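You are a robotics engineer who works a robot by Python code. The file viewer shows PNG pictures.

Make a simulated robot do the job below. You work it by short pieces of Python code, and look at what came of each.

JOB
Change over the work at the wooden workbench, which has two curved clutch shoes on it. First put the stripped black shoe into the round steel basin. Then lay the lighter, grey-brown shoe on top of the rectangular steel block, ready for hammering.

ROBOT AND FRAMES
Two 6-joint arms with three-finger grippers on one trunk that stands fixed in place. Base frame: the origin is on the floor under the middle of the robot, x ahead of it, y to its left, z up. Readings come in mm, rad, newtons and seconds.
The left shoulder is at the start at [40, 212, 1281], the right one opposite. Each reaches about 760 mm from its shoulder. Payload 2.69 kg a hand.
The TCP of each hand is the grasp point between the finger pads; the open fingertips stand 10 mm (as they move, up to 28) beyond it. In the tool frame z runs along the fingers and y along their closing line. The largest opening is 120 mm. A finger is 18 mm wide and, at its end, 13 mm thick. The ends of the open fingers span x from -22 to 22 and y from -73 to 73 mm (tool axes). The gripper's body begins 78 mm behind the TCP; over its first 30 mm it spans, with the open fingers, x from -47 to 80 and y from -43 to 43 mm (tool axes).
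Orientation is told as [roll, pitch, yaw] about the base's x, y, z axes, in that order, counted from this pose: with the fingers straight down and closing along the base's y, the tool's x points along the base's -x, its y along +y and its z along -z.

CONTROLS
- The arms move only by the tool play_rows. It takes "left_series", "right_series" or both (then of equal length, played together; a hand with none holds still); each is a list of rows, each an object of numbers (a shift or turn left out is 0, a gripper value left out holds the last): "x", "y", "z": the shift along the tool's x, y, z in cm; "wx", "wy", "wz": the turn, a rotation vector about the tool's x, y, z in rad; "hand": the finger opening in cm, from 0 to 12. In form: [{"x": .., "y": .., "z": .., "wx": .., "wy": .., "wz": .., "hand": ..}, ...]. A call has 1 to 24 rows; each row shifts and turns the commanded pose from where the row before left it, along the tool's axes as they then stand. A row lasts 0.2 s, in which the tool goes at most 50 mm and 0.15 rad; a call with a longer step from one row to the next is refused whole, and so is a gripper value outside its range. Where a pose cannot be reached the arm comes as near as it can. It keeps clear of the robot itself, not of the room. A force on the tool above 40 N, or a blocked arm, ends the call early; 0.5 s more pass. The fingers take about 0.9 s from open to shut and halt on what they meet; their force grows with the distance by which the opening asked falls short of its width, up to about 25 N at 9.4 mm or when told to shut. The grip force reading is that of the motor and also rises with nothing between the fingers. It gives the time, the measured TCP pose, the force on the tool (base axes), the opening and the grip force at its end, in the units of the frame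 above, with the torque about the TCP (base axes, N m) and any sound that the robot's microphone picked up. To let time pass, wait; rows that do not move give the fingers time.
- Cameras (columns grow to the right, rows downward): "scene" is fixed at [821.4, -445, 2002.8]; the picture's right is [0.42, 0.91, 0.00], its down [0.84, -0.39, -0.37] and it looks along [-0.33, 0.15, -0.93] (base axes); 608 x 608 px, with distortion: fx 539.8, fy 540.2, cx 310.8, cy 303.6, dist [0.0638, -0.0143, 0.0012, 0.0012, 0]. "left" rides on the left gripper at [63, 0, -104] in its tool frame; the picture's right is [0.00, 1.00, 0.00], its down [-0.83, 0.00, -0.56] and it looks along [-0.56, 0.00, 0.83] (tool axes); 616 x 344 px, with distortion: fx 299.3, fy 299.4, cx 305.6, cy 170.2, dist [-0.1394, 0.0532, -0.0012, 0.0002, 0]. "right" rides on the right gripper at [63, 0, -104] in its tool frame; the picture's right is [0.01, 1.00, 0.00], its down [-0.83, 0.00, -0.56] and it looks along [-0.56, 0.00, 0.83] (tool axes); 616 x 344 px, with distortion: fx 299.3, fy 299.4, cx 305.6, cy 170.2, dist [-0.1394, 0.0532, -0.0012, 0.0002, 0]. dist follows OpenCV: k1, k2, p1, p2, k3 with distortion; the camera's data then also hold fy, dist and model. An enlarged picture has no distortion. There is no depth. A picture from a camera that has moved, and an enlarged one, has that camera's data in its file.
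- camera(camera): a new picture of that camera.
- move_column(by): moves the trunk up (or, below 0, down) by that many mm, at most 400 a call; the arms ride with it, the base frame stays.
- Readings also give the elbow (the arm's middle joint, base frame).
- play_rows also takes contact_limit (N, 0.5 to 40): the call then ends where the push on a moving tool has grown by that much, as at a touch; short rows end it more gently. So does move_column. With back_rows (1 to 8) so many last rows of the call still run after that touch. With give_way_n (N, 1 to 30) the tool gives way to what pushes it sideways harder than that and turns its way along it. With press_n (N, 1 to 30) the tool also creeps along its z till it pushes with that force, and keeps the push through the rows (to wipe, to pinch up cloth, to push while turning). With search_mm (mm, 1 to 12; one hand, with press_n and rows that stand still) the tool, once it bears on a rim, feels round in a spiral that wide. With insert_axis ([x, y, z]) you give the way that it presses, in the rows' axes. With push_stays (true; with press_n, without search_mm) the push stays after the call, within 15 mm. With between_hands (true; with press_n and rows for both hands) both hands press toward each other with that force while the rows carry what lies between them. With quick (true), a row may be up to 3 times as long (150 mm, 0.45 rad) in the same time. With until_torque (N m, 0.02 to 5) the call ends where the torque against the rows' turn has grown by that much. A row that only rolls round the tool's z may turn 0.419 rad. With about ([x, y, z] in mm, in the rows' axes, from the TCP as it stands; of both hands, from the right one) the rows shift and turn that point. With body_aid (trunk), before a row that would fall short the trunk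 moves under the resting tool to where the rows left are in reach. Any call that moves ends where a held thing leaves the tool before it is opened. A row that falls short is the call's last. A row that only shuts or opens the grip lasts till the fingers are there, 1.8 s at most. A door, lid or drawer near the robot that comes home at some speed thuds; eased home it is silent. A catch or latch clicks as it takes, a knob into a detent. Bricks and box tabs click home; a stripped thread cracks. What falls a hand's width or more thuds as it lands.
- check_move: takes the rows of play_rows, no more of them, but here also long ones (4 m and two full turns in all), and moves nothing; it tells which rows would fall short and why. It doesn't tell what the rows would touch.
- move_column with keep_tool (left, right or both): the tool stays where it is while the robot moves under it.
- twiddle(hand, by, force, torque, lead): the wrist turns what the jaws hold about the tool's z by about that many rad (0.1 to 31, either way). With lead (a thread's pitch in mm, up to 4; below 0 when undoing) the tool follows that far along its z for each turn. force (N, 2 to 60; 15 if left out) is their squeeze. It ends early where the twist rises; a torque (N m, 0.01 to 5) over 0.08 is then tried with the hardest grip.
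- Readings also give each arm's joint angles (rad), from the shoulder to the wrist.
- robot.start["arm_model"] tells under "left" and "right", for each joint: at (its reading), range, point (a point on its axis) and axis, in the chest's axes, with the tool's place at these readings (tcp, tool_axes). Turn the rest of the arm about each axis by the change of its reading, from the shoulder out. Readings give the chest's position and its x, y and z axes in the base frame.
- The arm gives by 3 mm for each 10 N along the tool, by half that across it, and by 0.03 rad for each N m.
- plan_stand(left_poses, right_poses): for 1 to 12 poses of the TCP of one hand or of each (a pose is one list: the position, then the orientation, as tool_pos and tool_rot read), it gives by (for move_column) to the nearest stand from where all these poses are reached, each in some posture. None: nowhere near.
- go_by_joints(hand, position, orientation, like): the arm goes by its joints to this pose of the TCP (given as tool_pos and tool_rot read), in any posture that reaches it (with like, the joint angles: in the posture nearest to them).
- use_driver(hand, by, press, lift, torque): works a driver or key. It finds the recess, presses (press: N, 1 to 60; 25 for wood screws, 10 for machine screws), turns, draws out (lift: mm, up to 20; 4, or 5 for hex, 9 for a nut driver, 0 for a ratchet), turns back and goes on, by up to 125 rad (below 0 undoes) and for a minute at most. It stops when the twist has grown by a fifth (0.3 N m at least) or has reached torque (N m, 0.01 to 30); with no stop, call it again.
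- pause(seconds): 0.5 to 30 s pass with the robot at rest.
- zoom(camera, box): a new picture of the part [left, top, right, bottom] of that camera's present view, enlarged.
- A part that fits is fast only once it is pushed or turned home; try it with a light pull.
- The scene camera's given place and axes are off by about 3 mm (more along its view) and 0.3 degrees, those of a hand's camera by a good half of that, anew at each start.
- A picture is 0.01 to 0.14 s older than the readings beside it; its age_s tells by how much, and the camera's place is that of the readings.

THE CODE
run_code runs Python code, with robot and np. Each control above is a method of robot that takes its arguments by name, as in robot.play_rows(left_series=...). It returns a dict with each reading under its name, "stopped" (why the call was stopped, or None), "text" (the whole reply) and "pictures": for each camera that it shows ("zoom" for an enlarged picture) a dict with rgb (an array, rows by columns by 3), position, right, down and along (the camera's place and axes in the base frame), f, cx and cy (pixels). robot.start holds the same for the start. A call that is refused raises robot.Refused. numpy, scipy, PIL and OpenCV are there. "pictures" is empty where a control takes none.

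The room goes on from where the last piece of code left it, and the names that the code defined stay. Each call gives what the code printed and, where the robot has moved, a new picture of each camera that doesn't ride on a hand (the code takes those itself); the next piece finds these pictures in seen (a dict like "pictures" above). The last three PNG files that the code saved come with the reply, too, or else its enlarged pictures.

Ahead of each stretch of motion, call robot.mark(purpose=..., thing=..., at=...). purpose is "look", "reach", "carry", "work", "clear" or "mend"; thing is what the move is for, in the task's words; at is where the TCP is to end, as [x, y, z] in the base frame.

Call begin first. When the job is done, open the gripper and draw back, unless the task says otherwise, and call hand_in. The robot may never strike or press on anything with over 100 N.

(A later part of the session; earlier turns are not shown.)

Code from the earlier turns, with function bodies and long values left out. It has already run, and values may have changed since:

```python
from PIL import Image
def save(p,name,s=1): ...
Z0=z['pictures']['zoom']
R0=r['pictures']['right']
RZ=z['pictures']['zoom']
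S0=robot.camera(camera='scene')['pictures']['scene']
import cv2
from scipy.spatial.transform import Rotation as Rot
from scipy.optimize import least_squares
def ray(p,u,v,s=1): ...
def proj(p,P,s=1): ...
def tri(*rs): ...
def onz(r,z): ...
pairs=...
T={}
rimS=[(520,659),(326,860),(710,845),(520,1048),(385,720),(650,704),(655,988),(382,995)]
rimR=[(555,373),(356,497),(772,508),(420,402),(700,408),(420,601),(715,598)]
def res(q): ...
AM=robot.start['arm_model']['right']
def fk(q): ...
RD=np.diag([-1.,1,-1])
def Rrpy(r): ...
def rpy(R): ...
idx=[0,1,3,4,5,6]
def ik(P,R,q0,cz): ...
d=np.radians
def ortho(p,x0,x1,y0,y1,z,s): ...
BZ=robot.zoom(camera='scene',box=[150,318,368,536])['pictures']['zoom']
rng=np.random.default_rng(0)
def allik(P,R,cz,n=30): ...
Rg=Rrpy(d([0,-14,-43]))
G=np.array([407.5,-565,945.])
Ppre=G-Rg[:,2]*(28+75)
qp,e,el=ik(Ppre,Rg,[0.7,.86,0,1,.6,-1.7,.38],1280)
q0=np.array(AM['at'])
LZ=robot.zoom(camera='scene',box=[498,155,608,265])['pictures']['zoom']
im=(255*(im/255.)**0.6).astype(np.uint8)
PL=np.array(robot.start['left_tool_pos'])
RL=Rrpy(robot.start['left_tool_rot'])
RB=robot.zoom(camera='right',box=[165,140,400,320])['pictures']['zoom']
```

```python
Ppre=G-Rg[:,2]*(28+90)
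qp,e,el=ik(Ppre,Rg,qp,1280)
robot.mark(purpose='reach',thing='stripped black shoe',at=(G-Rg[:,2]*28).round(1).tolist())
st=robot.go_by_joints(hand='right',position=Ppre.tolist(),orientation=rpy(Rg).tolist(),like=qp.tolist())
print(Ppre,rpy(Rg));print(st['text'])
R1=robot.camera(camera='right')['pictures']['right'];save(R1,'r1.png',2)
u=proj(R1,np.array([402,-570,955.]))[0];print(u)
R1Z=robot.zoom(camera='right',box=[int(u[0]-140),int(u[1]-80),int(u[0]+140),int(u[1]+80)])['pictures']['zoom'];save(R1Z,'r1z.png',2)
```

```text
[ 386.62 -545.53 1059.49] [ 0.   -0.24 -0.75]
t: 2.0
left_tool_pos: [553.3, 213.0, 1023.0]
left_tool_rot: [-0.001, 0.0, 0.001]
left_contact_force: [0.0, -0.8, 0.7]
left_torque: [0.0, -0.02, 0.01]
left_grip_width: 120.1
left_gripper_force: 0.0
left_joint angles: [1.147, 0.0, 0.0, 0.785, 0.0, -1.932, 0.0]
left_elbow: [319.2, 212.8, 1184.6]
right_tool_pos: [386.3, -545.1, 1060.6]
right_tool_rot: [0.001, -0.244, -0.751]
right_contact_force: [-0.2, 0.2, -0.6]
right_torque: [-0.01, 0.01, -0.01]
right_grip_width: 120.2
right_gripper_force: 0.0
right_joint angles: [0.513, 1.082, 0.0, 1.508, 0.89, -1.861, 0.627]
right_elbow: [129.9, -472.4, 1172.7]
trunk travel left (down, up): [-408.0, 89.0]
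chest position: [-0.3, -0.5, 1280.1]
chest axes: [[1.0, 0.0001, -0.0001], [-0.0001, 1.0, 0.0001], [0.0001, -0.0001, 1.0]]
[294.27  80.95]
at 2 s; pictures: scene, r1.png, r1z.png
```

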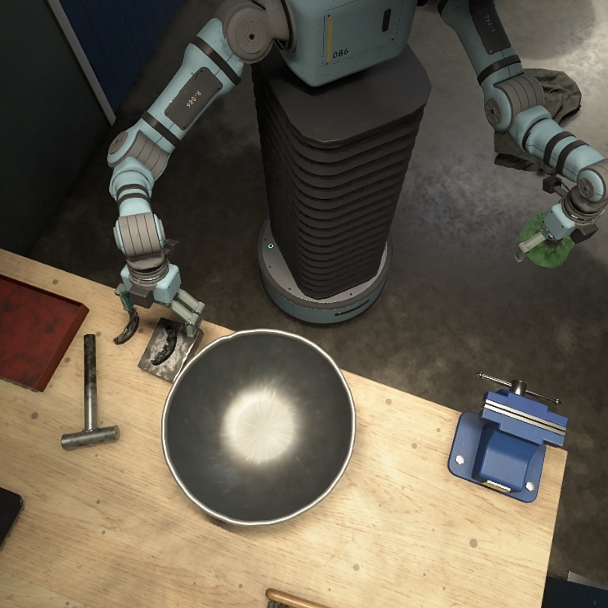

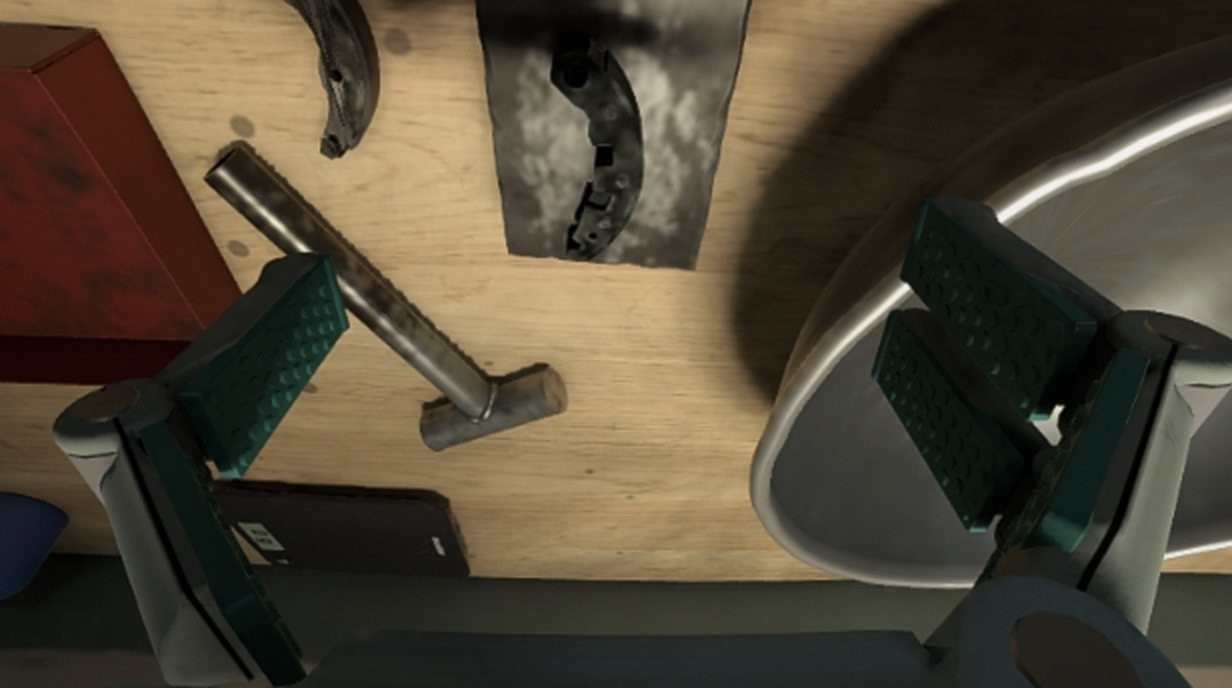

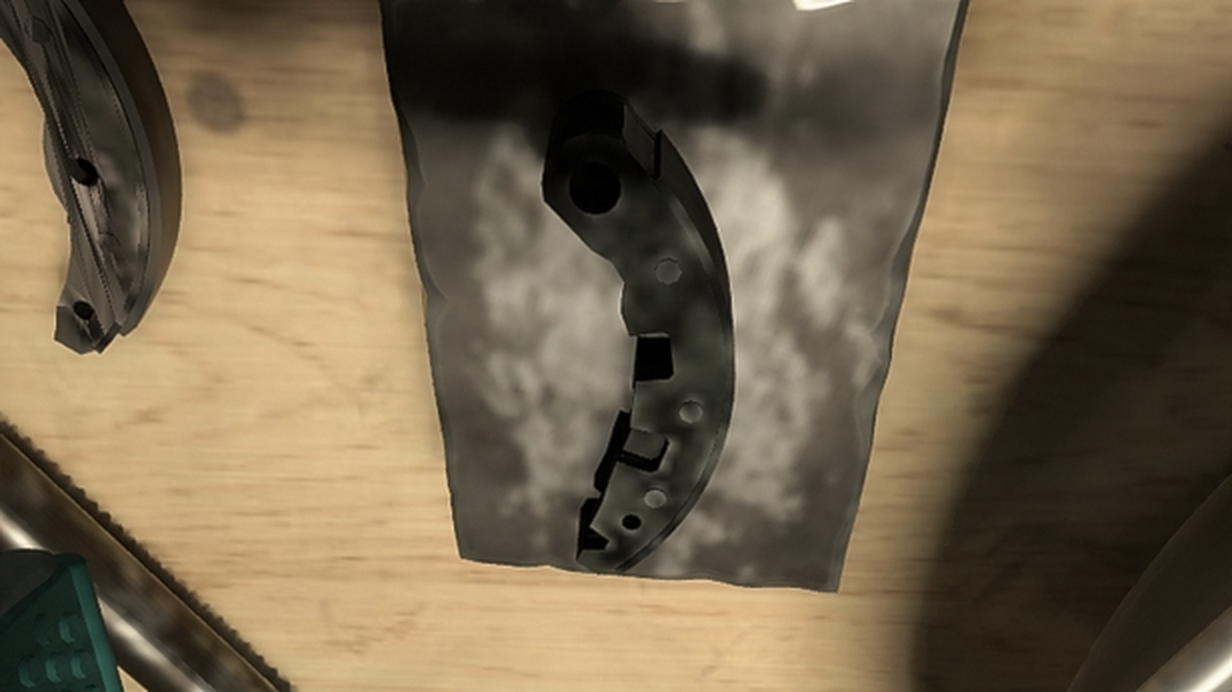

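```python
p3={'g_mid':(84,171),'g_end':(83,310),'b_hole':(595,187),'b_end':(631,522),'b_r1':(668,270),'b_r2':(690,411),'b_r3':(655,498),'blk3':(838,593),'knot':(214,101)}
for k,c in p3.items():
    a,b=pairs[k]
    X,e=tri(ray(Z0,*a,2),ray(R1Z,*c,2));X2,e2=tri(ray(RZ,*b,2),ray(R1Z,*c,2));print(k,X,round(e[0],1),X2,round(e2[0],1))
print('blk4',tri(ray(Z0,413,840,2),ray(R1Z,460,558,2)))
# small bundle adjustment with mount priors
obs=[]
for k,(a,b) in pairs.items(): obs+=[(k,'s',Z0,a),(k,'h0',RZ,b)]
for k,c in p3.items(): obs.append((k,'h1',R1Z,c))
obs+=[('blk4','s',Z0,(413,840)),('blk4','h1',R1Z,(460,558))];T['blk4']=np.array([415,-640,939.])
for k,(a,b) in {'knotA':((777,803),(814,479)),'knotB':((828,891),(800,538)),'knotC':((68,831),(90,239)),'knotD':((876,860),(852,532)),'bolt':((920,918),(846,579))}.items(): obs+=[(k,'s',S0,a),(k,'h0',R0,b)]
def BA(obs):
    keys=sorted({o[0] for o in obs});hs=sorted({o[1] for o in obs if o[1]!='s'})
    rays=[ray(p,*u,2) for k,c,p,u in obs]
    n0=12+6*len(hs)
    def corr(x,c,p,r):
        o,dd=r
        if c=='s': return o+x[0:3],Rot.from_rotvec(x[3:6]).apply(dd)
        A=np.stack([p['right'],p['down'],p['along']],1);j=12+6*hs.index(c)
        return o+A@x[6:9]+x[j:j+3],Rot.from_rotvec(A@x[9:12]+x[j+3:j+6]).apply(dd)
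    def f(x):
        r=[x[0:3]/3,x[3:6]/.004,x[6:9]/1.5,x[9:12]/.0025]
        for j in range(len(hs)): r+=[x[12+6*j:15+6*j]/.5,x[15+6*j:18+6*j]/.0015]
        for (k,c,p,u),ry in zip(obs,rays):
            o,dd=corr(x,c,p,ry);i=n0+3*keys.index(k);v=x[i:i+3]-o
            r.append(np.cross(v/np.linalg.norm(v),dd)/max(.6/p['f'],.4/np.linalg.norm(v)))
        zs=np.array([x[n0+3*keys.index(k)+2] for k in keys if k.startswith('knot')]);r.append((zs-zs.mean())/.2)
        return np.concatenate(r)
    s=least_squares(f,np.r_[np.zeros(n0),np.concatenate([T[k] for k in keys])],x_scale='jac')
    print('cost',s.cost,s.x[0:3],s.x[3:6]*57.3,s.x[6:9],s.x[9:12]*57.3)
    return {k:s.x[n0+3*i:n0+3*i+3] for i,k in enumerate(keys)},lambda c,p,u,sc=2:corr(s.x,c,p,ray(p,*u,sc))
B,cray=BA(obs)
for k,v in B.items(): print(k,v)
zt=B['b_r2'][2]
for n,u in {'lug1':(630,334),'lug2a':(634,380),'lug2b':(631,428),'out1':(733,340),'out2':(734,380),'out3':(728,430)}.items(): print(n,onz(cray('h1',R1Z,u),zt))
rim1=[(1150,133),(1030,195),(860,317),(761,480),(800,560),(900,583)]
def res(q): return [np.linalg.norm(onz(cray(c,p,u),q[2])[:2]-q[:2])-q[3] for c,p,U in(('s',S0,rimS),('h0',R0,rimR),('h1',R1,rim1)) for u in U]
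s=least_squares(res,[633,-457,1016,172]);print(s.x,s.fun)
print('basin floor',tri(cray('h0',RB,(634,300)),cray('s',BZ,proj(BZ,np.array([631,-461,903.]))[0],1)))
```

```text
g_mid [ 317.55 -638.51  909.36] 2.6 [ 319.45 -632.35  915.77] 0.2
g_end [ 331.76 -665.1   909.9 ] 2.1 [ 332.98 -659.35  915.02] 0.1
b_hole [ 374.98 -553.87  955.46] 3.5 [ 376.15 -551.12  954.27] 0.4
b_end [ 425.24 -594.56  956.75] 3.2 [ 423.61 -589.    960.64] 0.3
b_r1 [ 392.43 -554.3   956.74] 3.5 [ 398.22 -555.71  942.94] 0.2
b_r2 [ 414.51 -569.36  957.02] 3.4 [ 425.52 -574.89  935.38] 0.2
b_r3 [ 423.93 -586.95  957.39] 3.4 [ 421.71 -581.14  961.75] 0.6
blk3 [ 479.77 -583.81  941.24] 4.0 [ 467.12 -572.02  958.31] 0.2
knot [ 328.28 -617.27  893.44] 2.8 [ 329.72 -611.11  900.96] 0.3
blk4 (array([ 417.08, -640.22,  936.83]), [np.float64(2.8564975964452053), np.float64(2.856497596445021)])
cost 7.736491730812554 [-1.2   1.58  0.46] [0.33 0.04 0.12] [-0.36  0.78  0.79] [-0.03 -0.1  -0.03]
b_end [ 423.93 -590.06  961.55]
b_hole [ 374.48 -549.95  961.61]
b_r1 [ 391.44 -550.53  961.63]
b_r2 [ 413.28 -565.43  961.74]
b_r3 [ 422.51 -582.65  961.83]
blk1 [ 336.39 -558.03  943.2 ]
blk2 [ 395.73 -491.81  943.84]
blk2b [ 395.21 -491.44  906.05]
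blk3 [ 477.9  -579.95  944.28]
blk4 [ 415.96 -634.81  942.44]
bolt [ 841.04 -132.92  923.54]
g_end [ 333.   -657.78  919.69]
g_hole [ 283.03 -613.16  920.41]
g_mid [ 319.52 -631.23  920.68]
g_tip [ 332.35 -667.95  919.85]
knot [ 329.9 -610.7  905.1]
knotA [ 685.36 -201.41  905.11]
knotB [ 782.86 -196.73  905.12]
knotC [ 412.36 -855.52  905.11]
knotD [ 775.68 -137.85  905.11]
lug1 [ 395.47 -562.9   961.74]
lug2a [ 402.13 -568.42  961.74]
lug2b [ 408.68 -575.52  961.74]
out1 [ 407.98 -551.    961.74]
out2 [ 413.82 -555.79  961.74]
out3 [ 420.72 -563.1   961.74]
[ 631.5  -454.49 1019.1   171.88] [ 0.08 -1.26  1.12 -1.03 -1.72  3.21  2.12 -2.21 -2.07 -0.7   0.7  -0.51
  0.75  3.54 -6.55  0.44  0.64  1.38 -1.25  3.39 -0.06]
basin floor (array([ 630.07, -453.64,  908.62]), [np.float64(0.21488184963189852), np.float64(0.21488184963181733)])
at 2 s; pictures: none, as the robot has not moved
```

```python
def pose(st): return np.array(st['right_tool_pos'],float),Rrpy(st['right_tool_rot'])
def overlay(p,st,w,zt,name,off=np.zeros(3),sc=2):
    P,R=pose(st)
    im=cv2.resize(np.ascontiguousarray(p['rgb']).astype(np.uint8),None,fx=sc,fy=sc,interpolation=cv2.INTER_CUBIC);im=(255*(im/255.)**0.7).astype(np.uint8)
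    for t in [(x,-w/2-k,zt) for x in(-9,9) for k in (0,13)]+[(x,w/2+k,zt) for x in(-22,-4,4,22) for k in (0,13)]:
        u=proj(p,P+R@np.array(t)+off,sc)[0];cv2.circle(im,tuple(int(round(a)) for a in u),2,(255,0,0),-1)
    Image.fromarray(im).save(name)
F1=robot.zoom(camera='scene',box=[105,270,215,380])['pictures']['zoom']
overlay(F1,st,120,10,'a.png');overlay(R1,st,120,10,'b.png')
```

```text
at 2 s; pictures: a.png, b.png
```

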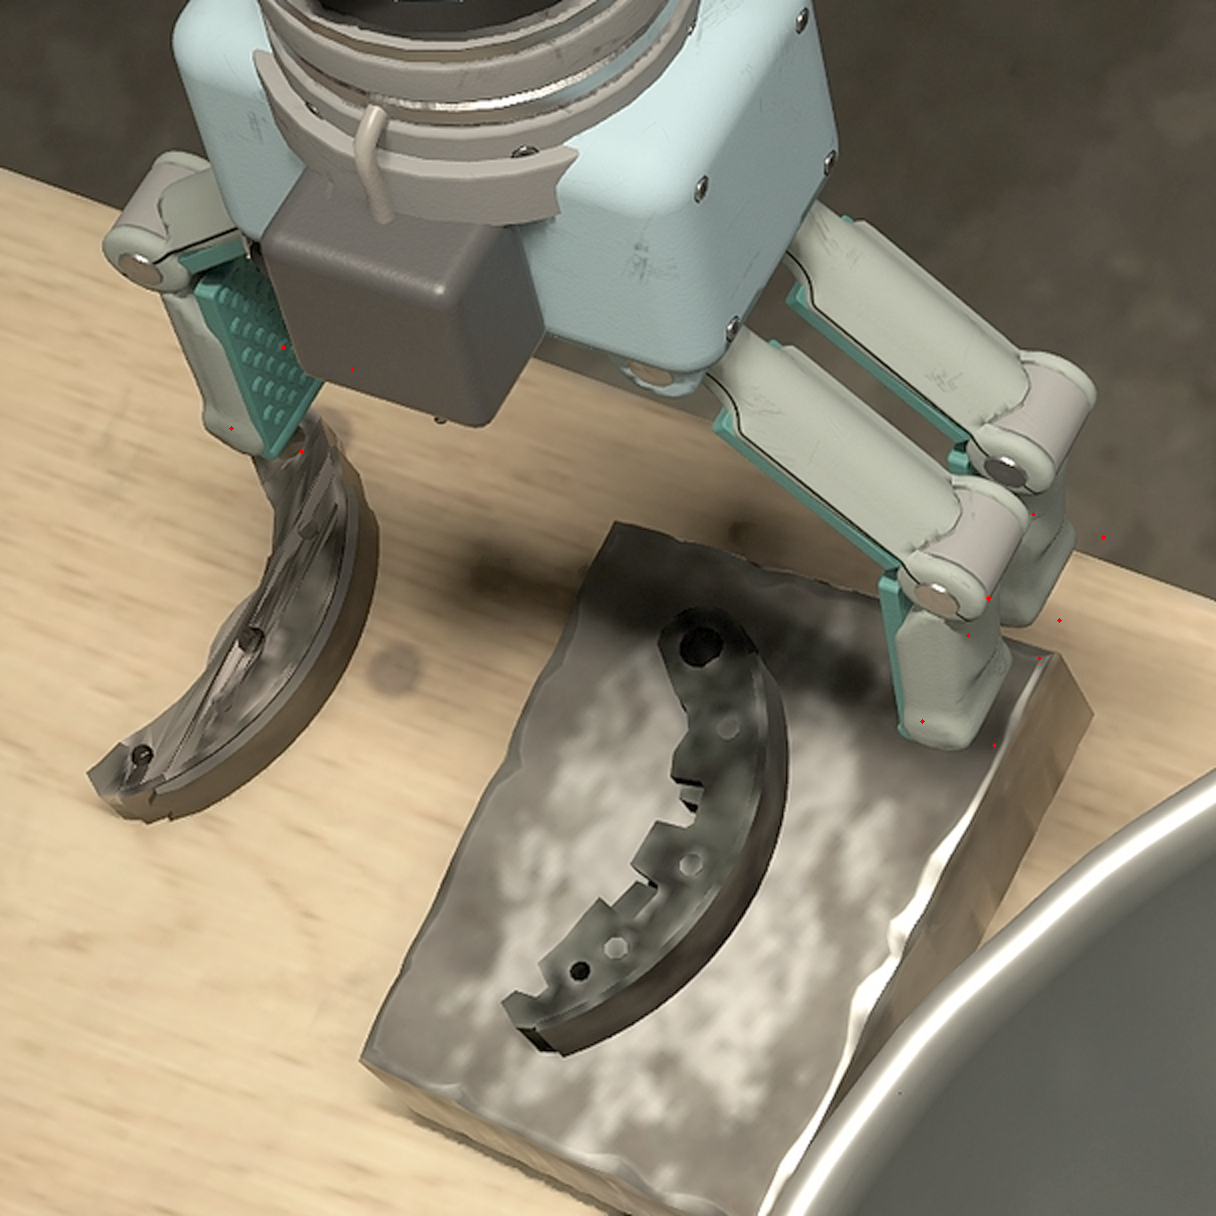

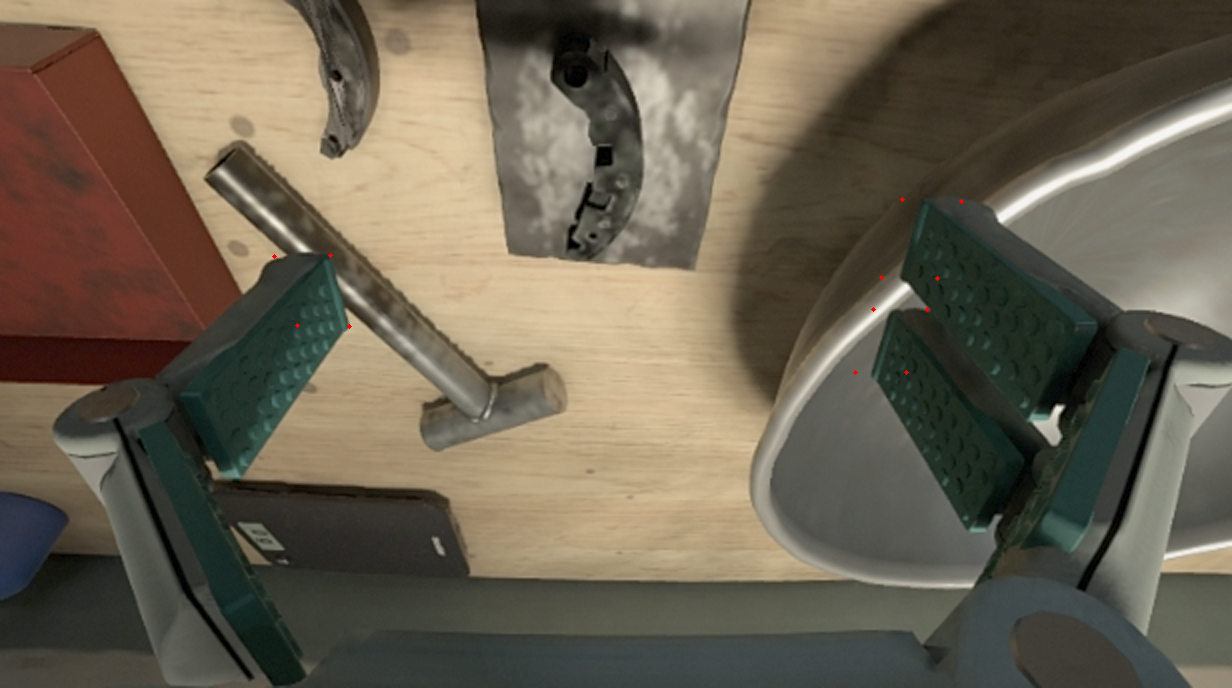

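```python
FA=robot.zoom(camera='right',box=[90,110,250,200])['pictures']['zoom'];overlay(FA,st,120,10,'a.png')
FB=robot.zoom(camera='right',box=[360,88,560,200])['pictures']['zoom'];overlay(FB,st,120,10,'b.png')
```

```text
at 2 s; pictures: a.png, b.png
```

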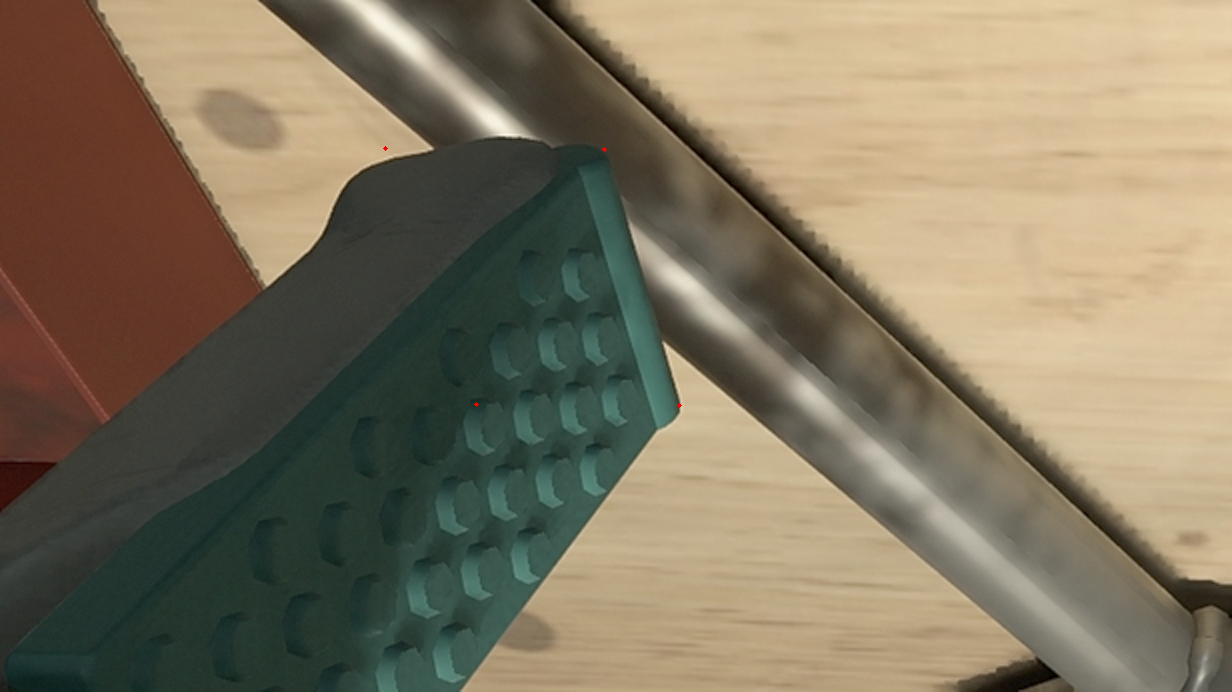

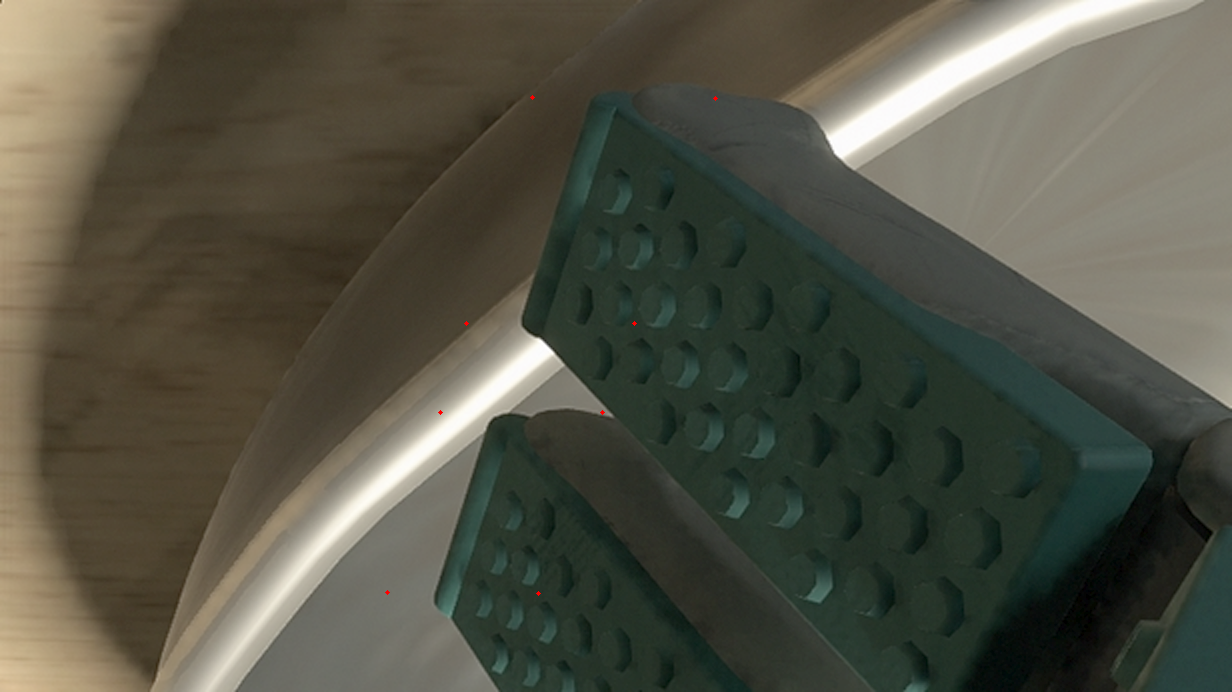

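```python
P1,Rr1=pose(st)
known={'fa':(9,-60.4,10),'fb':(-9,-60.4,10),'fc':(22,60.4,10),'fd':(4,60.4,10),'fe':(-4,60.4,10),'ff':(-22,60.4,10)}
KN={k:P1+Rr1@np.array(v) for k,v in known.items()};T.update(KN)
obs2=obs+[('fa','h1',FA,(604,146)),('fb','h1',FA,(682,413)),('fc','h1',FB,(593,91)),('fd','h1',FB,(520,327)),('fe','h1',FB,(491,414)),('ff','h1',FB,(433,606)),('fb','s',F1,(276,460)),('ff','s',F1,(896,731))]
def BA(obs):
    keys=sorted({o[0] for o in obs});hs=sorted({o[1] for o in obs if o[1]!='s'})
    rays=[ray(p,*u,2) for k,c,p,u in obs]
    n0=12+6*len(hs)
    def corr(x,c,p,r):
        o,dd=r
        if c=='s': return o+x[0:3],Rot.from_rotvec(x[3:6]).apply(dd)
        A=np.stack([p['right'],p['down'],p['along']],1)
        if c not in hs: return o+A@x[6:9],Rot.from_rotvec(A@x[9:12]).apply(dd)
        j=12+6*hs.index(c)
        return o+A@x[6:9]+x[j:j+3],Rot.from_rotvec(A@x[9:12]+x[j+3:j+6]).apply(dd)
    def f(x):
        r=[x[0:3]/[3,3,5],x[3:6]/.004,x[6:9]/[1.5,1.5,3],x[9:12]/.003]
        for j,h in enumerate(hs):
            w=.1 if h=='h1' else 1
            r+=[x[12+6*j:15+6*j]/.6/w,x[15+6*j:18+6*j]/.0015/w]
        for (k,c,p,u),ry in zip(obs,rays):
            o,dd=corr(x,c,p,ry);i=n0+3*keys.index(k);v=x[i:i+3]-o
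            r.append(np.cross(v/np.linalg.norm(v),dd)/max(.6/p['f'],.3/np.linalg.norm(v)))
        for k in KN:
            i=n0+3*keys.index(k);r.append((x[i:i+3]-KN[k])/.6)
        zs=np.array([x[n0+3*keys.index(k)+2] for k in keys if k.startswith('knot')]);r.append((zs-zs.mean())/.2)
        return np.concatenate(r)
    s=least_squares(f,np.r_[np.zeros(n0),np.concatenate([T[k] for k in keys])],x_scale='jac')
    print('cost',s.cost,s.x[0:3],s.x[3:6]*57.3,s.x[6:9],s.x[9:12]*57.3)
    def fix(c,p):
        q=dict(p)
        for a in('right','down','along'): q['position'],q[a]=corr(s.x,c,p,(np.array(p['position']),np.array(p[a])))
        return q
    return {k:s.x[n0+3*i:n0+3*i+3] for i,k in enumerate(keys)},fix
B,fix=BA(obs2)
cray=lambda c,p,u,sc=2: ray(fix(c,p),*u,sc)
for k,v in B.items(): print(k,v)
zt=B['b_r2'][2]
for n,u in {'lug1':(630,334),'lug2a':(634,380),'lug2b':(631,428),'out1':(733,340),'out2':(734,380),'out3':(728,430)}.items(): print(n,onz(cray('h1',R1Z,u),zt))
s=least_squares(res,[633,-457,1016,172]);print(s.x,s.fun)
print('basin floor',tri(cray('h0',RB,(634,300)),cray('s',BZ,proj(BZ,np.array([631,-461,903.]))[0],1)))
```

```text
cost 12.162915731385711 [-0.72  0.12  0.3 ] [ 0.3  -0.03  0.07] [-1.41 -0.64  3.81] [-0.04 -0.19 -0.06]
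b_end [ 424.32 -592.21  957.83]
b_hole [ 374.8  -551.87  957.87]
b_r1 [ 391.84 -552.48  958.02]
b_r2 [ 413.69 -567.44  958.04]
b_r3 [ 422.95 -584.75  958.21]
blk1 [ 336.6  -560.06  939.44]
blk2 [ 396.15 -493.61  940.  ]
blk2b [ 395.66 -493.26  902.06]
blk3 [ 478.51 -582.13  940.64]
blk4 [ 416.31 -637.1   938.69]
bolt [ 843.21 -133.95  918.89]
fa [ 340.63 -584.77 1048.51]
fb [ 353.61 -596.53 1053.01]
fc [ 413.62 -488.01 1045.6 ]
fd [ 426.49 -500.01 1050.06]
fe [ 432.   -505.18 1051.78]
ff [ 444.71 -517.25 1056.64]
g_end [ 333.08 -660.06  915.76]
g_hole [ 283.09 -615.27  916.58]
g_mid [ 319.56 -633.45  916.69]
g_tip [ 332.49 -670.26  916.04]
knot [ 329.97 -612.93  900.84]
knotA [ 686.84 -202.71  900.85]
knotB [ 784.67 -198.06  900.86]
knotC [ 412.57 -858.78  900.85]
knotD [ 777.51 -139.    900.85]
lug1 [ 395.86 -564.87  958.04]
lug2a [ 402.53 -570.43  958.04]
lug2b [ 409.09 -577.56  958.04]
out1 [ 408.42 -552.95  958.04]
out2 [ 414.28 -557.76  958.04]
out3 [ 421.19 -565.11  958.04]
[ 632.54 -456.46 1015.58  172.32] [ 0.14 -1.21  1.3  -0.95 -1.69  3.36  2.26 -2.15 -1.91 -0.83  0.65 -0.51
  0.97  3.27 -7.08  0.32  0.5   1.22 -1.34  3.51  0.17]
basin floor (array([ 631.18, -455.64,  904.46]), [np.float64(0.2585954284511843), np.float64(0.25859542845115696)])
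at 2 s; pictures: none, as the robot has not moved
```

```python
from scipy.spatial.transform import Slerp
def rows_from(P,R,poses,hands=None):
    rows=[]
    for i,(p,r) in enumerate(poses):
        dp=R.T@(p-P)/10;w=Rot.from_matrix(R.T@r).as_rotvec()
        row=dict(zip(['x','y','z','wx','wy','wz'],[float(a) for a in np.r_[dp,w]]))
        if hands is not None and hands[i] is not None: row['hand']=float(hands[i])
        rows.append(row);P,R=p,r
    return rows
def line(st,P2,R2,n,hand=None,ease=True):
    P,R=pose(st);sl=Slerp([0,1],Rot.from_matrix([R,R2]))
    ts=np.arange(1,n+1)/n
    if ease: ts=np.clip(ts*ts*(3-2*ts),0,1)
    return rows_from(P,R,[(P+(np.array(P2)-P)*t,sl(t).as_matrix()) for t in ts],[hand]*n)
def show(st):
    print('\n'.join(l for l in st['text'].split('\n') if not l.startswith(('left_','chest axes'))),'\nstopped:',st['stopped'])
G=np.array([409.3,-565.0,947.0])
robot.mark(purpose='reach',thing='stripped black shoe',at=(G-Rg[:,2]*28).round(1).tolist())
st=robot.play_rows(right_series=line(st,G-Rg[:,2]*(28+20),Rg,6,4.4));show(st)
st2=st
R2=robot.zoom(camera='right',box=[170,50,450,210])['pictures']['zoom'];overlay(fix('h',R2),st,st['right_grip_width'],28,'a.png')
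F2=robot.zoom(camera='scene',box=[110,285,212,387])['pictures']['zoom'];overlay(fix('s',F2),st,st['right_grip_width'],28,'b.png')
```

```text
t: 3.6
right_tool_pos: [402.8, -558.4, 991.4]
right_tool_rot: [-0.001, -0.241, -0.751]
right_contact_force: [0.7, 0.6, -0.1]
right_torque: [-0.03, 0.01, -0.01]
right_grip_width: 43.5
right_gripper_force: 0.0
right_joint angles: [0.475, 0.965, 0.0, 1.326, 0.759, -1.689, 0.511]
right_elbow: [138.8, -453.2, 1143.7]
right joints allow a turn about the tool's z of: [2.443, -3.491]
trunk travel left (down, up): [-408.0, 89.0]
chest position: [-0.1, -0.5, 1280.1] 
stopped: None
at 4 s; pictures: scene, a.png, b.png
```

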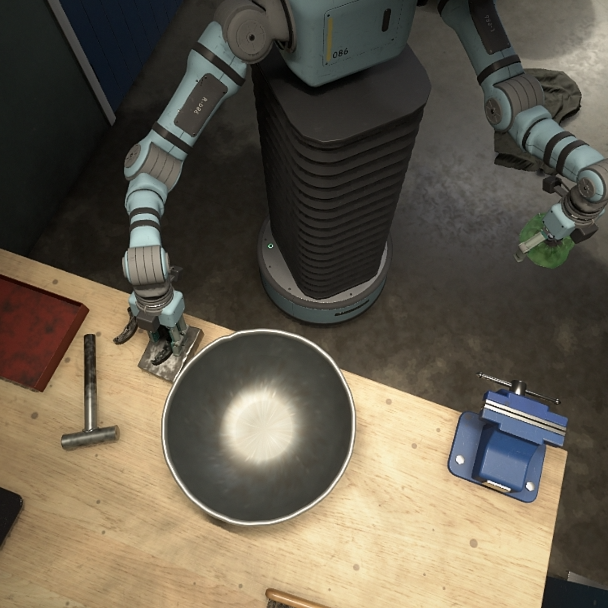

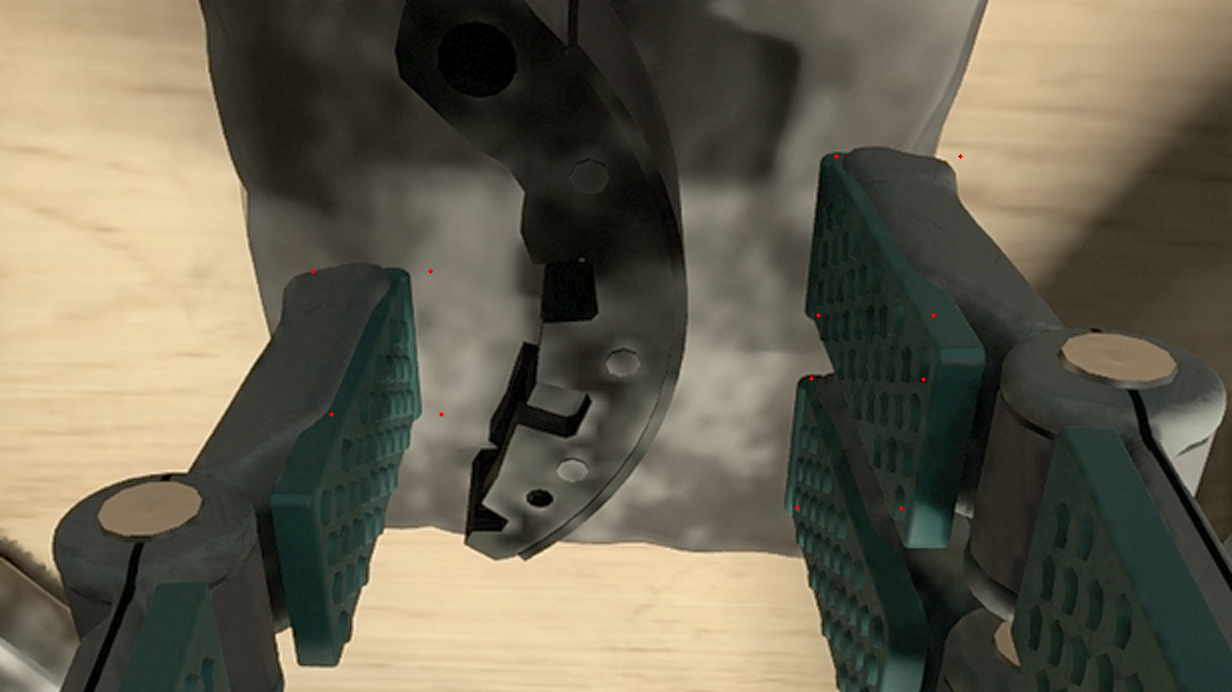

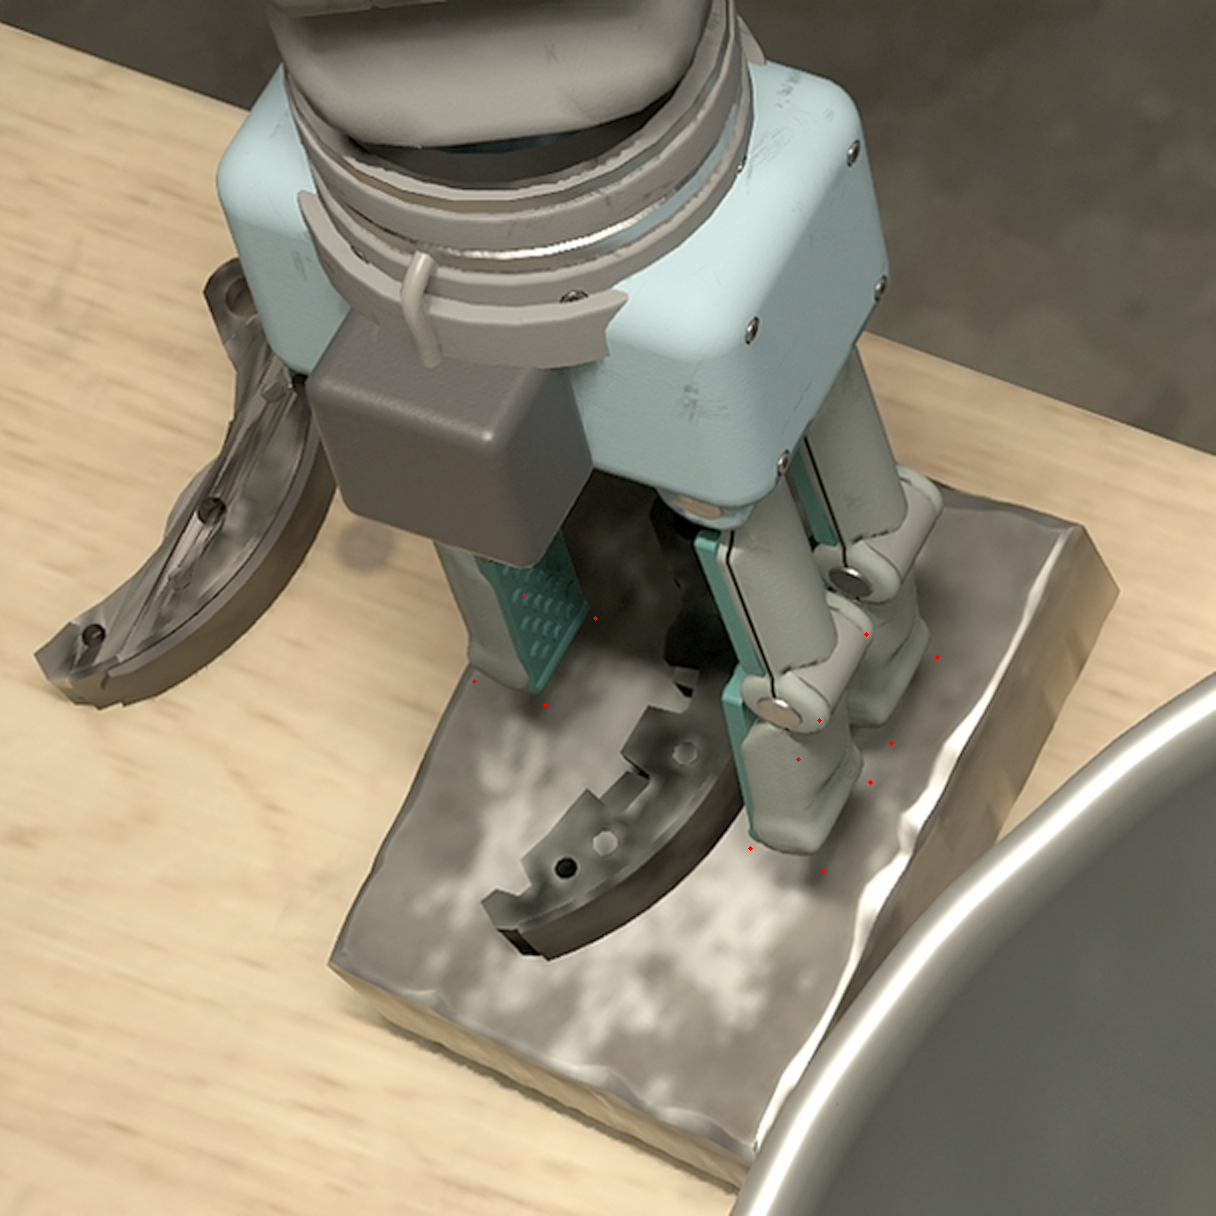

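```python
P,R=pose(st)
for k,(a,b) in {'f(9,-)':((587,607),(410,269)),'f(-9,-)':((537,695),(422,419)),'f(-22,+)':((750,837),(784,510)),'r2':((685,752),(623,363)),'r3':((605,843),(572,470)),'end':((566,868),(539,497)),'lug2b':((621,751),(536,383))}.items():
    X,e=tri(cray('s',F2,a),cray('h',R2,b));print(k,X,round(e[0],2),R.T@(X-P))
```

```text
f(9,-) [ 384.34 -573.47  963.14] 0.14 [  9.86 -23.59  26.7 ]
f(-9,-) [ 397.46 -585.62  967.86] 0.26 [ -8.63 -23.52  26.39]
f(-22,+) [ 436.52 -561.72  970.5 ] 0.75 [-21.15  20.61  26.7 ]
r2 [ 413.37 -567.79  958.08] 0.46 [-5.77  0.38 35.73]
r3 [ 422.7  -585.28  957.93] 0.53 [-23.95  -6.02  40.36]
end [ 423.86 -592.68  957.34] 0.53 [-29.54 -10.65  42.34]
lug2b [ 408.53 -577.7   958.05] 0.69 [ -8.9  -10.17  36.54]
at 4 s; pictures: none, as the robot has not moved
```

```python
st=robot.play_rows(right_series=[{'z':1.0,'y':-0.04},{'z':0.8,'y':-0.03}],contact_limit=6);show(st)
if st['stopped'] is None:
    st=robot.play_rows(right_series=[{'hand':0}]);show(st)
st3=st
R3=robot.zoom(camera='right',box=[170,50,450,210])['pictures']['zoom'];overlay(fix('h',R3),st,st['right_grip_width'],27.5,'a.png')
F3=robot.zoom(camera='scene',box=[110,285,212,387])['pictures']['zoom'];overlay(fix('s',F3),st,st['right_grip_width'],27.5,'b.png')
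```

```text
t: 4.8
right_tool_pos: [403.9, -561.1, 975.2]
right_tool_rot: [0.001, -0.241, -0.747]
right_contact_force: [0.2, -0.7, -0.6]
right_torque: [-0.01, 0.01, 0.0]
right_grip_width: 43.5
right_gripper_force: 0.1
right_joint angles: [0.466, 0.939, 0.0, 1.283, 0.733, -1.644, 0.489]
right_elbow: [144.4, -448.2, 1137.2]
right joints allow a turn about the tool's z of: [2.443, -3.491]
trunk travel left (down, up): [-408.0, 89.0]
chest position: [-0.1, -0.6, 1280.1] 
stopped: None
t: 5.7
right_tool_pos: [403.7, -561.4, 975.0]
right_tool_rot: [0.001, -0.243, -0.75]
right_contact_force: [1.7, -0.2, 0.2]
right_mean force: [0.19, -0.12, 0.4]
right_torque: [0.06, -0.03, -0.01]
right_grip_width: 19.3
right_gripper_force: 25.0
right_joint angles: [0.466, 0.939, 0.0, 1.283, 0.735, -1.642, 0.487]
right_elbow: [142.6, -448.9, 1139.3]
right joints allow a turn about the tool's z of: [2.443, -3.491]
trunk travel left (down, up): [-408.0, 89.0]
chest position: [-0.2, -0.5, 1280.1] 
stopped: None
at 6 s; pictures: scene, a.png, b.png
```

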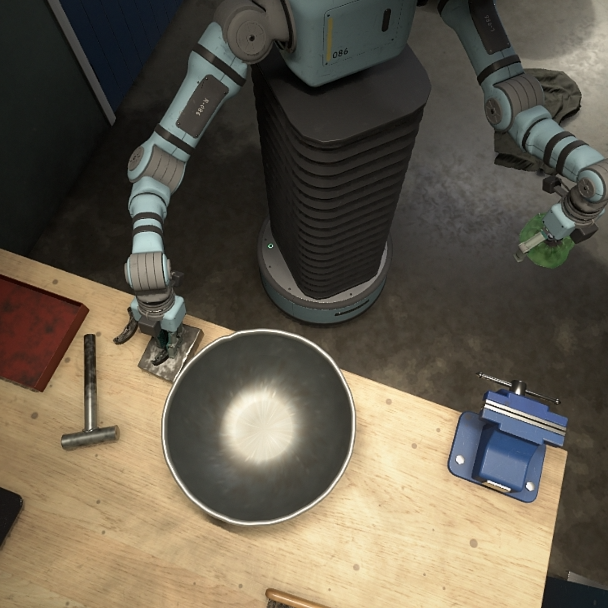

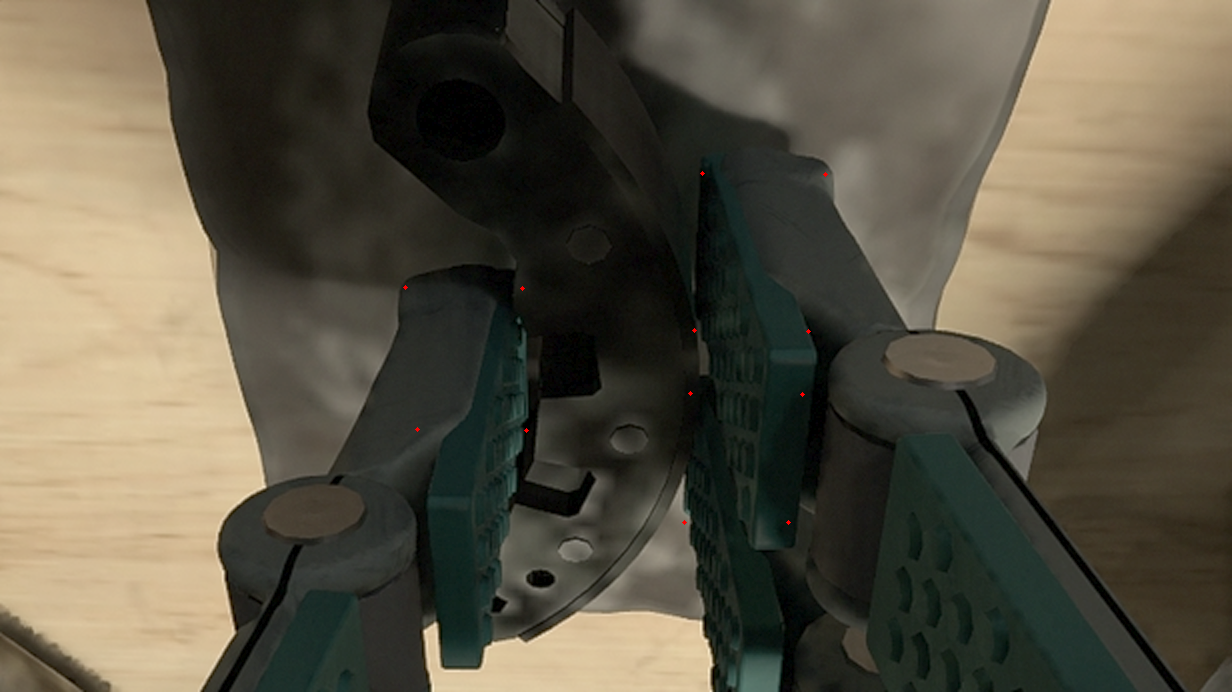

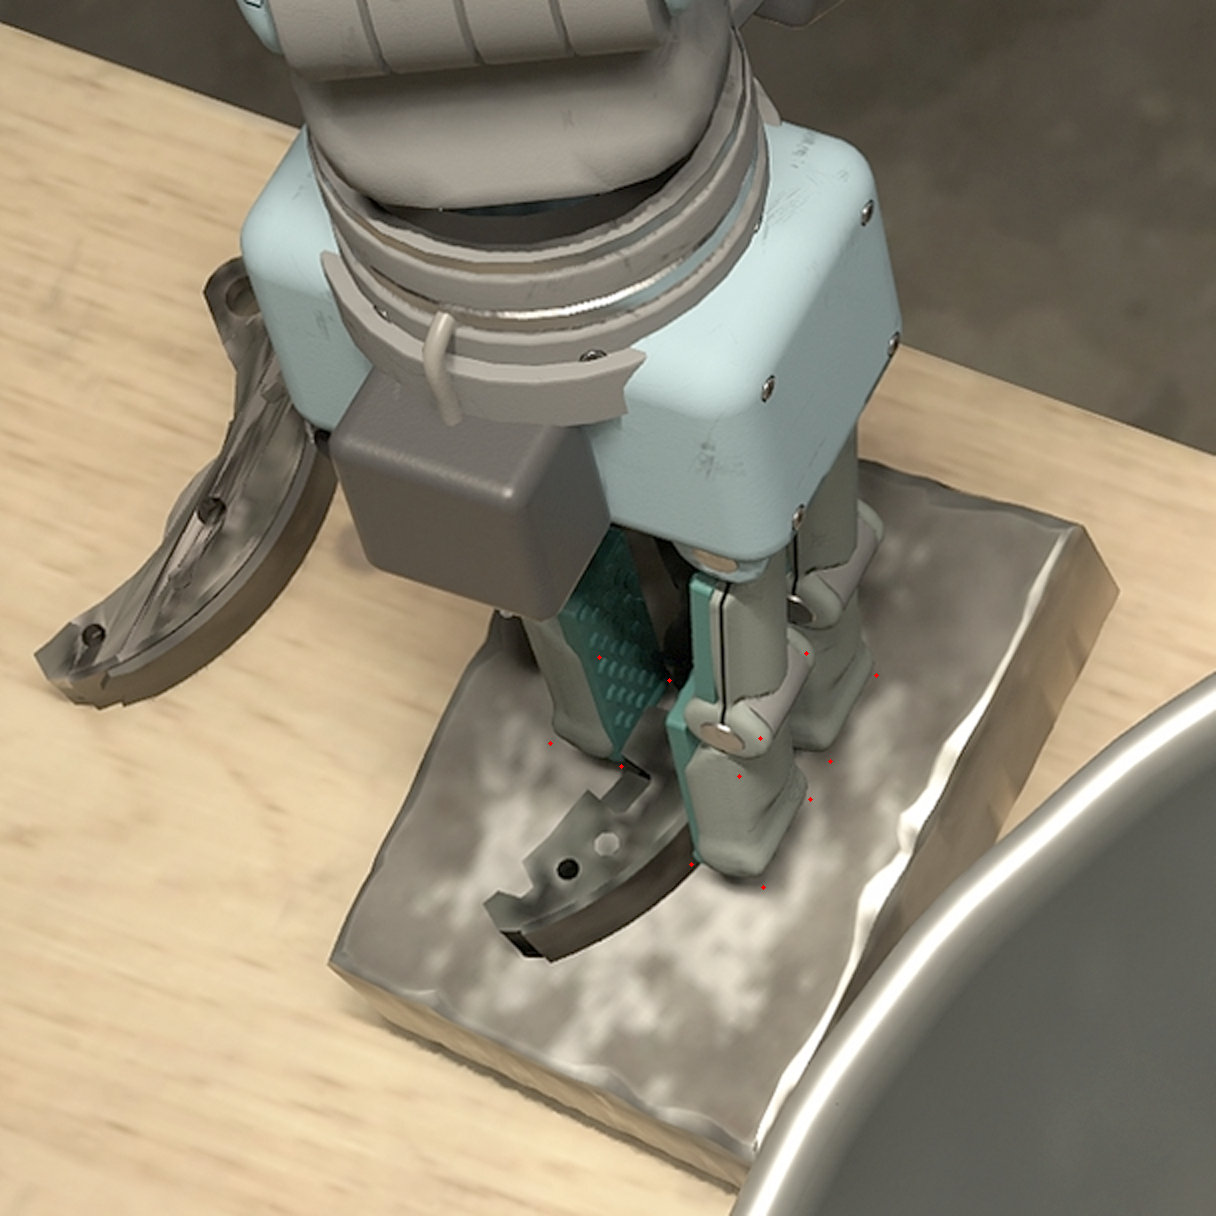

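```python
from scipy.interpolate import BSpline
def curve(st,ctrl,R2,n,r0=0.,r1=1.):
    P,R=pose(st);C=np.vstack([P]+[np.array(c,float) for c in ctrl]);k=min(3,len(C)-1)
    sp=BSpline(np.r_[np.zeros(k),np.linspace(0,1,len(C)-k+1),np.ones(k)],C,k)
    X=sp(np.linspace(0,1,400));L=np.r_[0,np.cumsum(np.linalg.norm(np.diff(X,axis=0),axis=1))];L/=L[-1]
    ts=np.arange(1,n+1)/n;ts=ts*ts*(3-2*ts);sl=Slerp([0,1],Rot.from_matrix([R,R2]))
    return [(np.array([np.interp(t,L,X[:,j]) for j in range(3)]),sl(np.clip((t-r0)/(r1-r0),0,1)).as_matrix()) for t in ts]
BC=np.array([632.,-456.]);ub=(BC-[40,-212]);print(np.linalg.norm(ub));ub/=np.linalg.norm(ub)
Rb=Rrpy([0,d(-26),np.arctan2(ub[1],ub[0])])
P3,Rr3=pose(st3)
shoe=[Rr3.T@(np.array(p)-P3) for p in [(368.5,-546.5,939.7),(428,-606,939.7),(415,-557,939.7)]]
body=shoe+[np.array(t) for t in [(22,23,27),(-22,23,27),(9,-23,27),(90,13,-110),(90,-13,-110),(78,0,-92),(35,43,-78),(35,-43,-78),(-47,43,-78)]]
def rimd(P,R):
    X=np.array([P+R@b for b in body]);return np.hypot(np.linalg.norm(X[:,:2]-BC,axis=1)-172,X[:,2]-1016).min()-5
xy=BC-ub*(116-220.4*np.sin(d(26)));print(xy)
zc=904.5-min((Rb@b)[2] for b in shoe);print('touch z',zc,[(Rb@b)[2].round(1) for b in body])
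print([round(rimd(np.r_[xy,z],Rb)) for z in (1050,1000,970,955,zc)])
path=curve(st,[(403,-561,1040),(415,-555,1100),(520,-500,1100),(xy[0]-10,xy[1]-4,1095),(*xy,1050)],Rb,14,.08,.75)
q=st['right_joint angles']
for p,r in path:
    q,e,el=ik(p,r,q,1280);print(p,q,round(e,1),round(rimd(p,r)))
rows=rows_from(*pose(st),path)
print(robot.check_move(right_series=rows)['text'])
```

```text
640.3124237432849
[ 614.08 -448.61]
touch z 946.5206959314708 [np.float64(-42.0), np.float64(-24.4), np.float64(-33.4), np.float64(-33.9), np.float64(-14.6), np.float64(-28.2), np.float64(59.4), np.float64(59.4), np.float64(48.5), np.float64(54.8), np.float64(54.8), np.float64(90.7)]
[88, 44, 22, 18, 20]
[ 403.66 -561.36  980.12] [ 0.48  0.95  0.    1.29  0.74 -1.66  0.49] 0.0 54
[ 403.71 -561.18  994.45] [ 0.5   0.96  0.    1.31  0.75 -1.7   0.5 ] 0.0 59
[ 404.49 -560.58 1016.43] [ 0.52  0.99  0.    1.35  0.77 -1.74  0.49] 0.0 46
[ 407.72 -558.72 1044.3 ] [ 0.56  1.02  0.    1.39  0.8  -1.78  0.47] 0.0 38
[ 418.98 -552.8  1074.19] [ 0.66  1.    0.    1.4   0.77 -1.85  0.42] 0.0 43
[ 445.4  -539.04 1093.  ] [ 0.79  0.9   0.    1.37  0.65 -1.9   0.33] 0.0 41
[ 477.98 -521.84 1098.67] [ 0.88  0.79  0.    1.31  0.52 -1.89  0.24] 0.0 45
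[ 510.89 -504.18 1099.1 ] [ 0.96  0.69  0.    1.23  0.41 -1.84  0.16] 0.0 39
[ 542.31 -487.02 1097.87] [ 1.02  0.6   0.    1.13  0.33 -1.76  0.09] 0.0 57
[ 570.73 -471.39 1093.61] [ 1.09  0.52  0.    1.    0.24 -1.67  0.06] 0.0 81
[ 593.58 -458.96 1083.22] [ 1.16  0.46  0.    0.83  0.17 -1.57  0.05] 0.0 101
[ 607.34 -451.77 1067.86] [ 1.2   0.42  0.    0.69  0.14 -1.47  0.05] 0.0 102
[ 612.81 -449.15 1054.93] [ 1.22  0.41  0.    0.61  0.12 -1.4   0.04] 0.0 92
[ 614.08 -448.61 1050.  ] [ 1.22  0.4   0.    0.59  0.12 -1.38  0.04] 0.0 88
every row is in reach
at 6 s; pictures: scene
```

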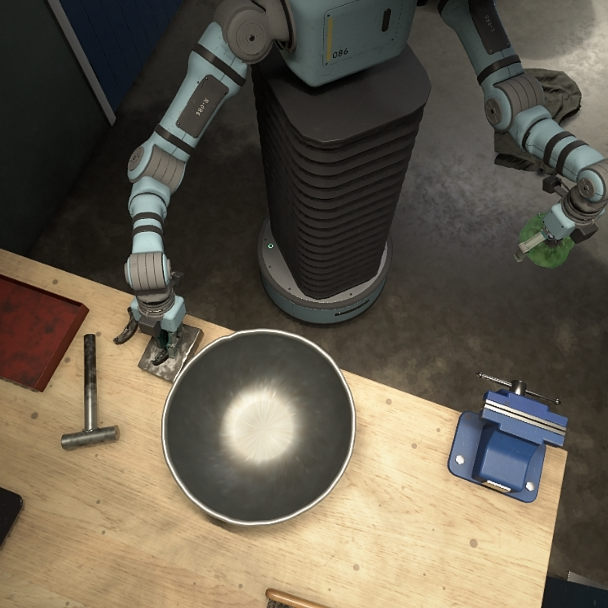

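```python
robot.mark(purpose='carry',thing='stripped black shoe',at=[float(xy[0]),float(xy[1]),float(zc)])
st=robot.play_rows(right_series=rows);show(st)
R4=robot.camera(camera='right')['pictures']['right'];save(R4,'c.png',2)
R4Z=robot.zoom(camera='right',box=[170,50,450,210])['pictures']['zoom'];overlay(fix('h',R4Z),st,st['right_grip_width'],27.5,'a.png')
```

```text
t: 8.8
right_tool_pos: [617.0, -449.2, 1048.2]
right_tool_rot: [0.001, -0.451, -0.391]
right_contact_force: [0.4, -0.7, -1.7]
right_torque: [0.0, 0.01, -0.01]
right_grip_width: 19.3
right_gripper_force: 24.9
right_joint angles: [1.236, 0.401, 0.0, 0.546, 0.113, -1.353, 0.04]
right_elbow: [305.5, -326.4, 1219.2]
right joints allow a turn about the tool's z of: [2.967, -2.967]
trunk travel left (down, up): [-408.0, 89.0]
chest position: [0.1, -0.7, 1280.1] 
stopped: None
at 9 s; pictures: scene, c.png, a.png
```

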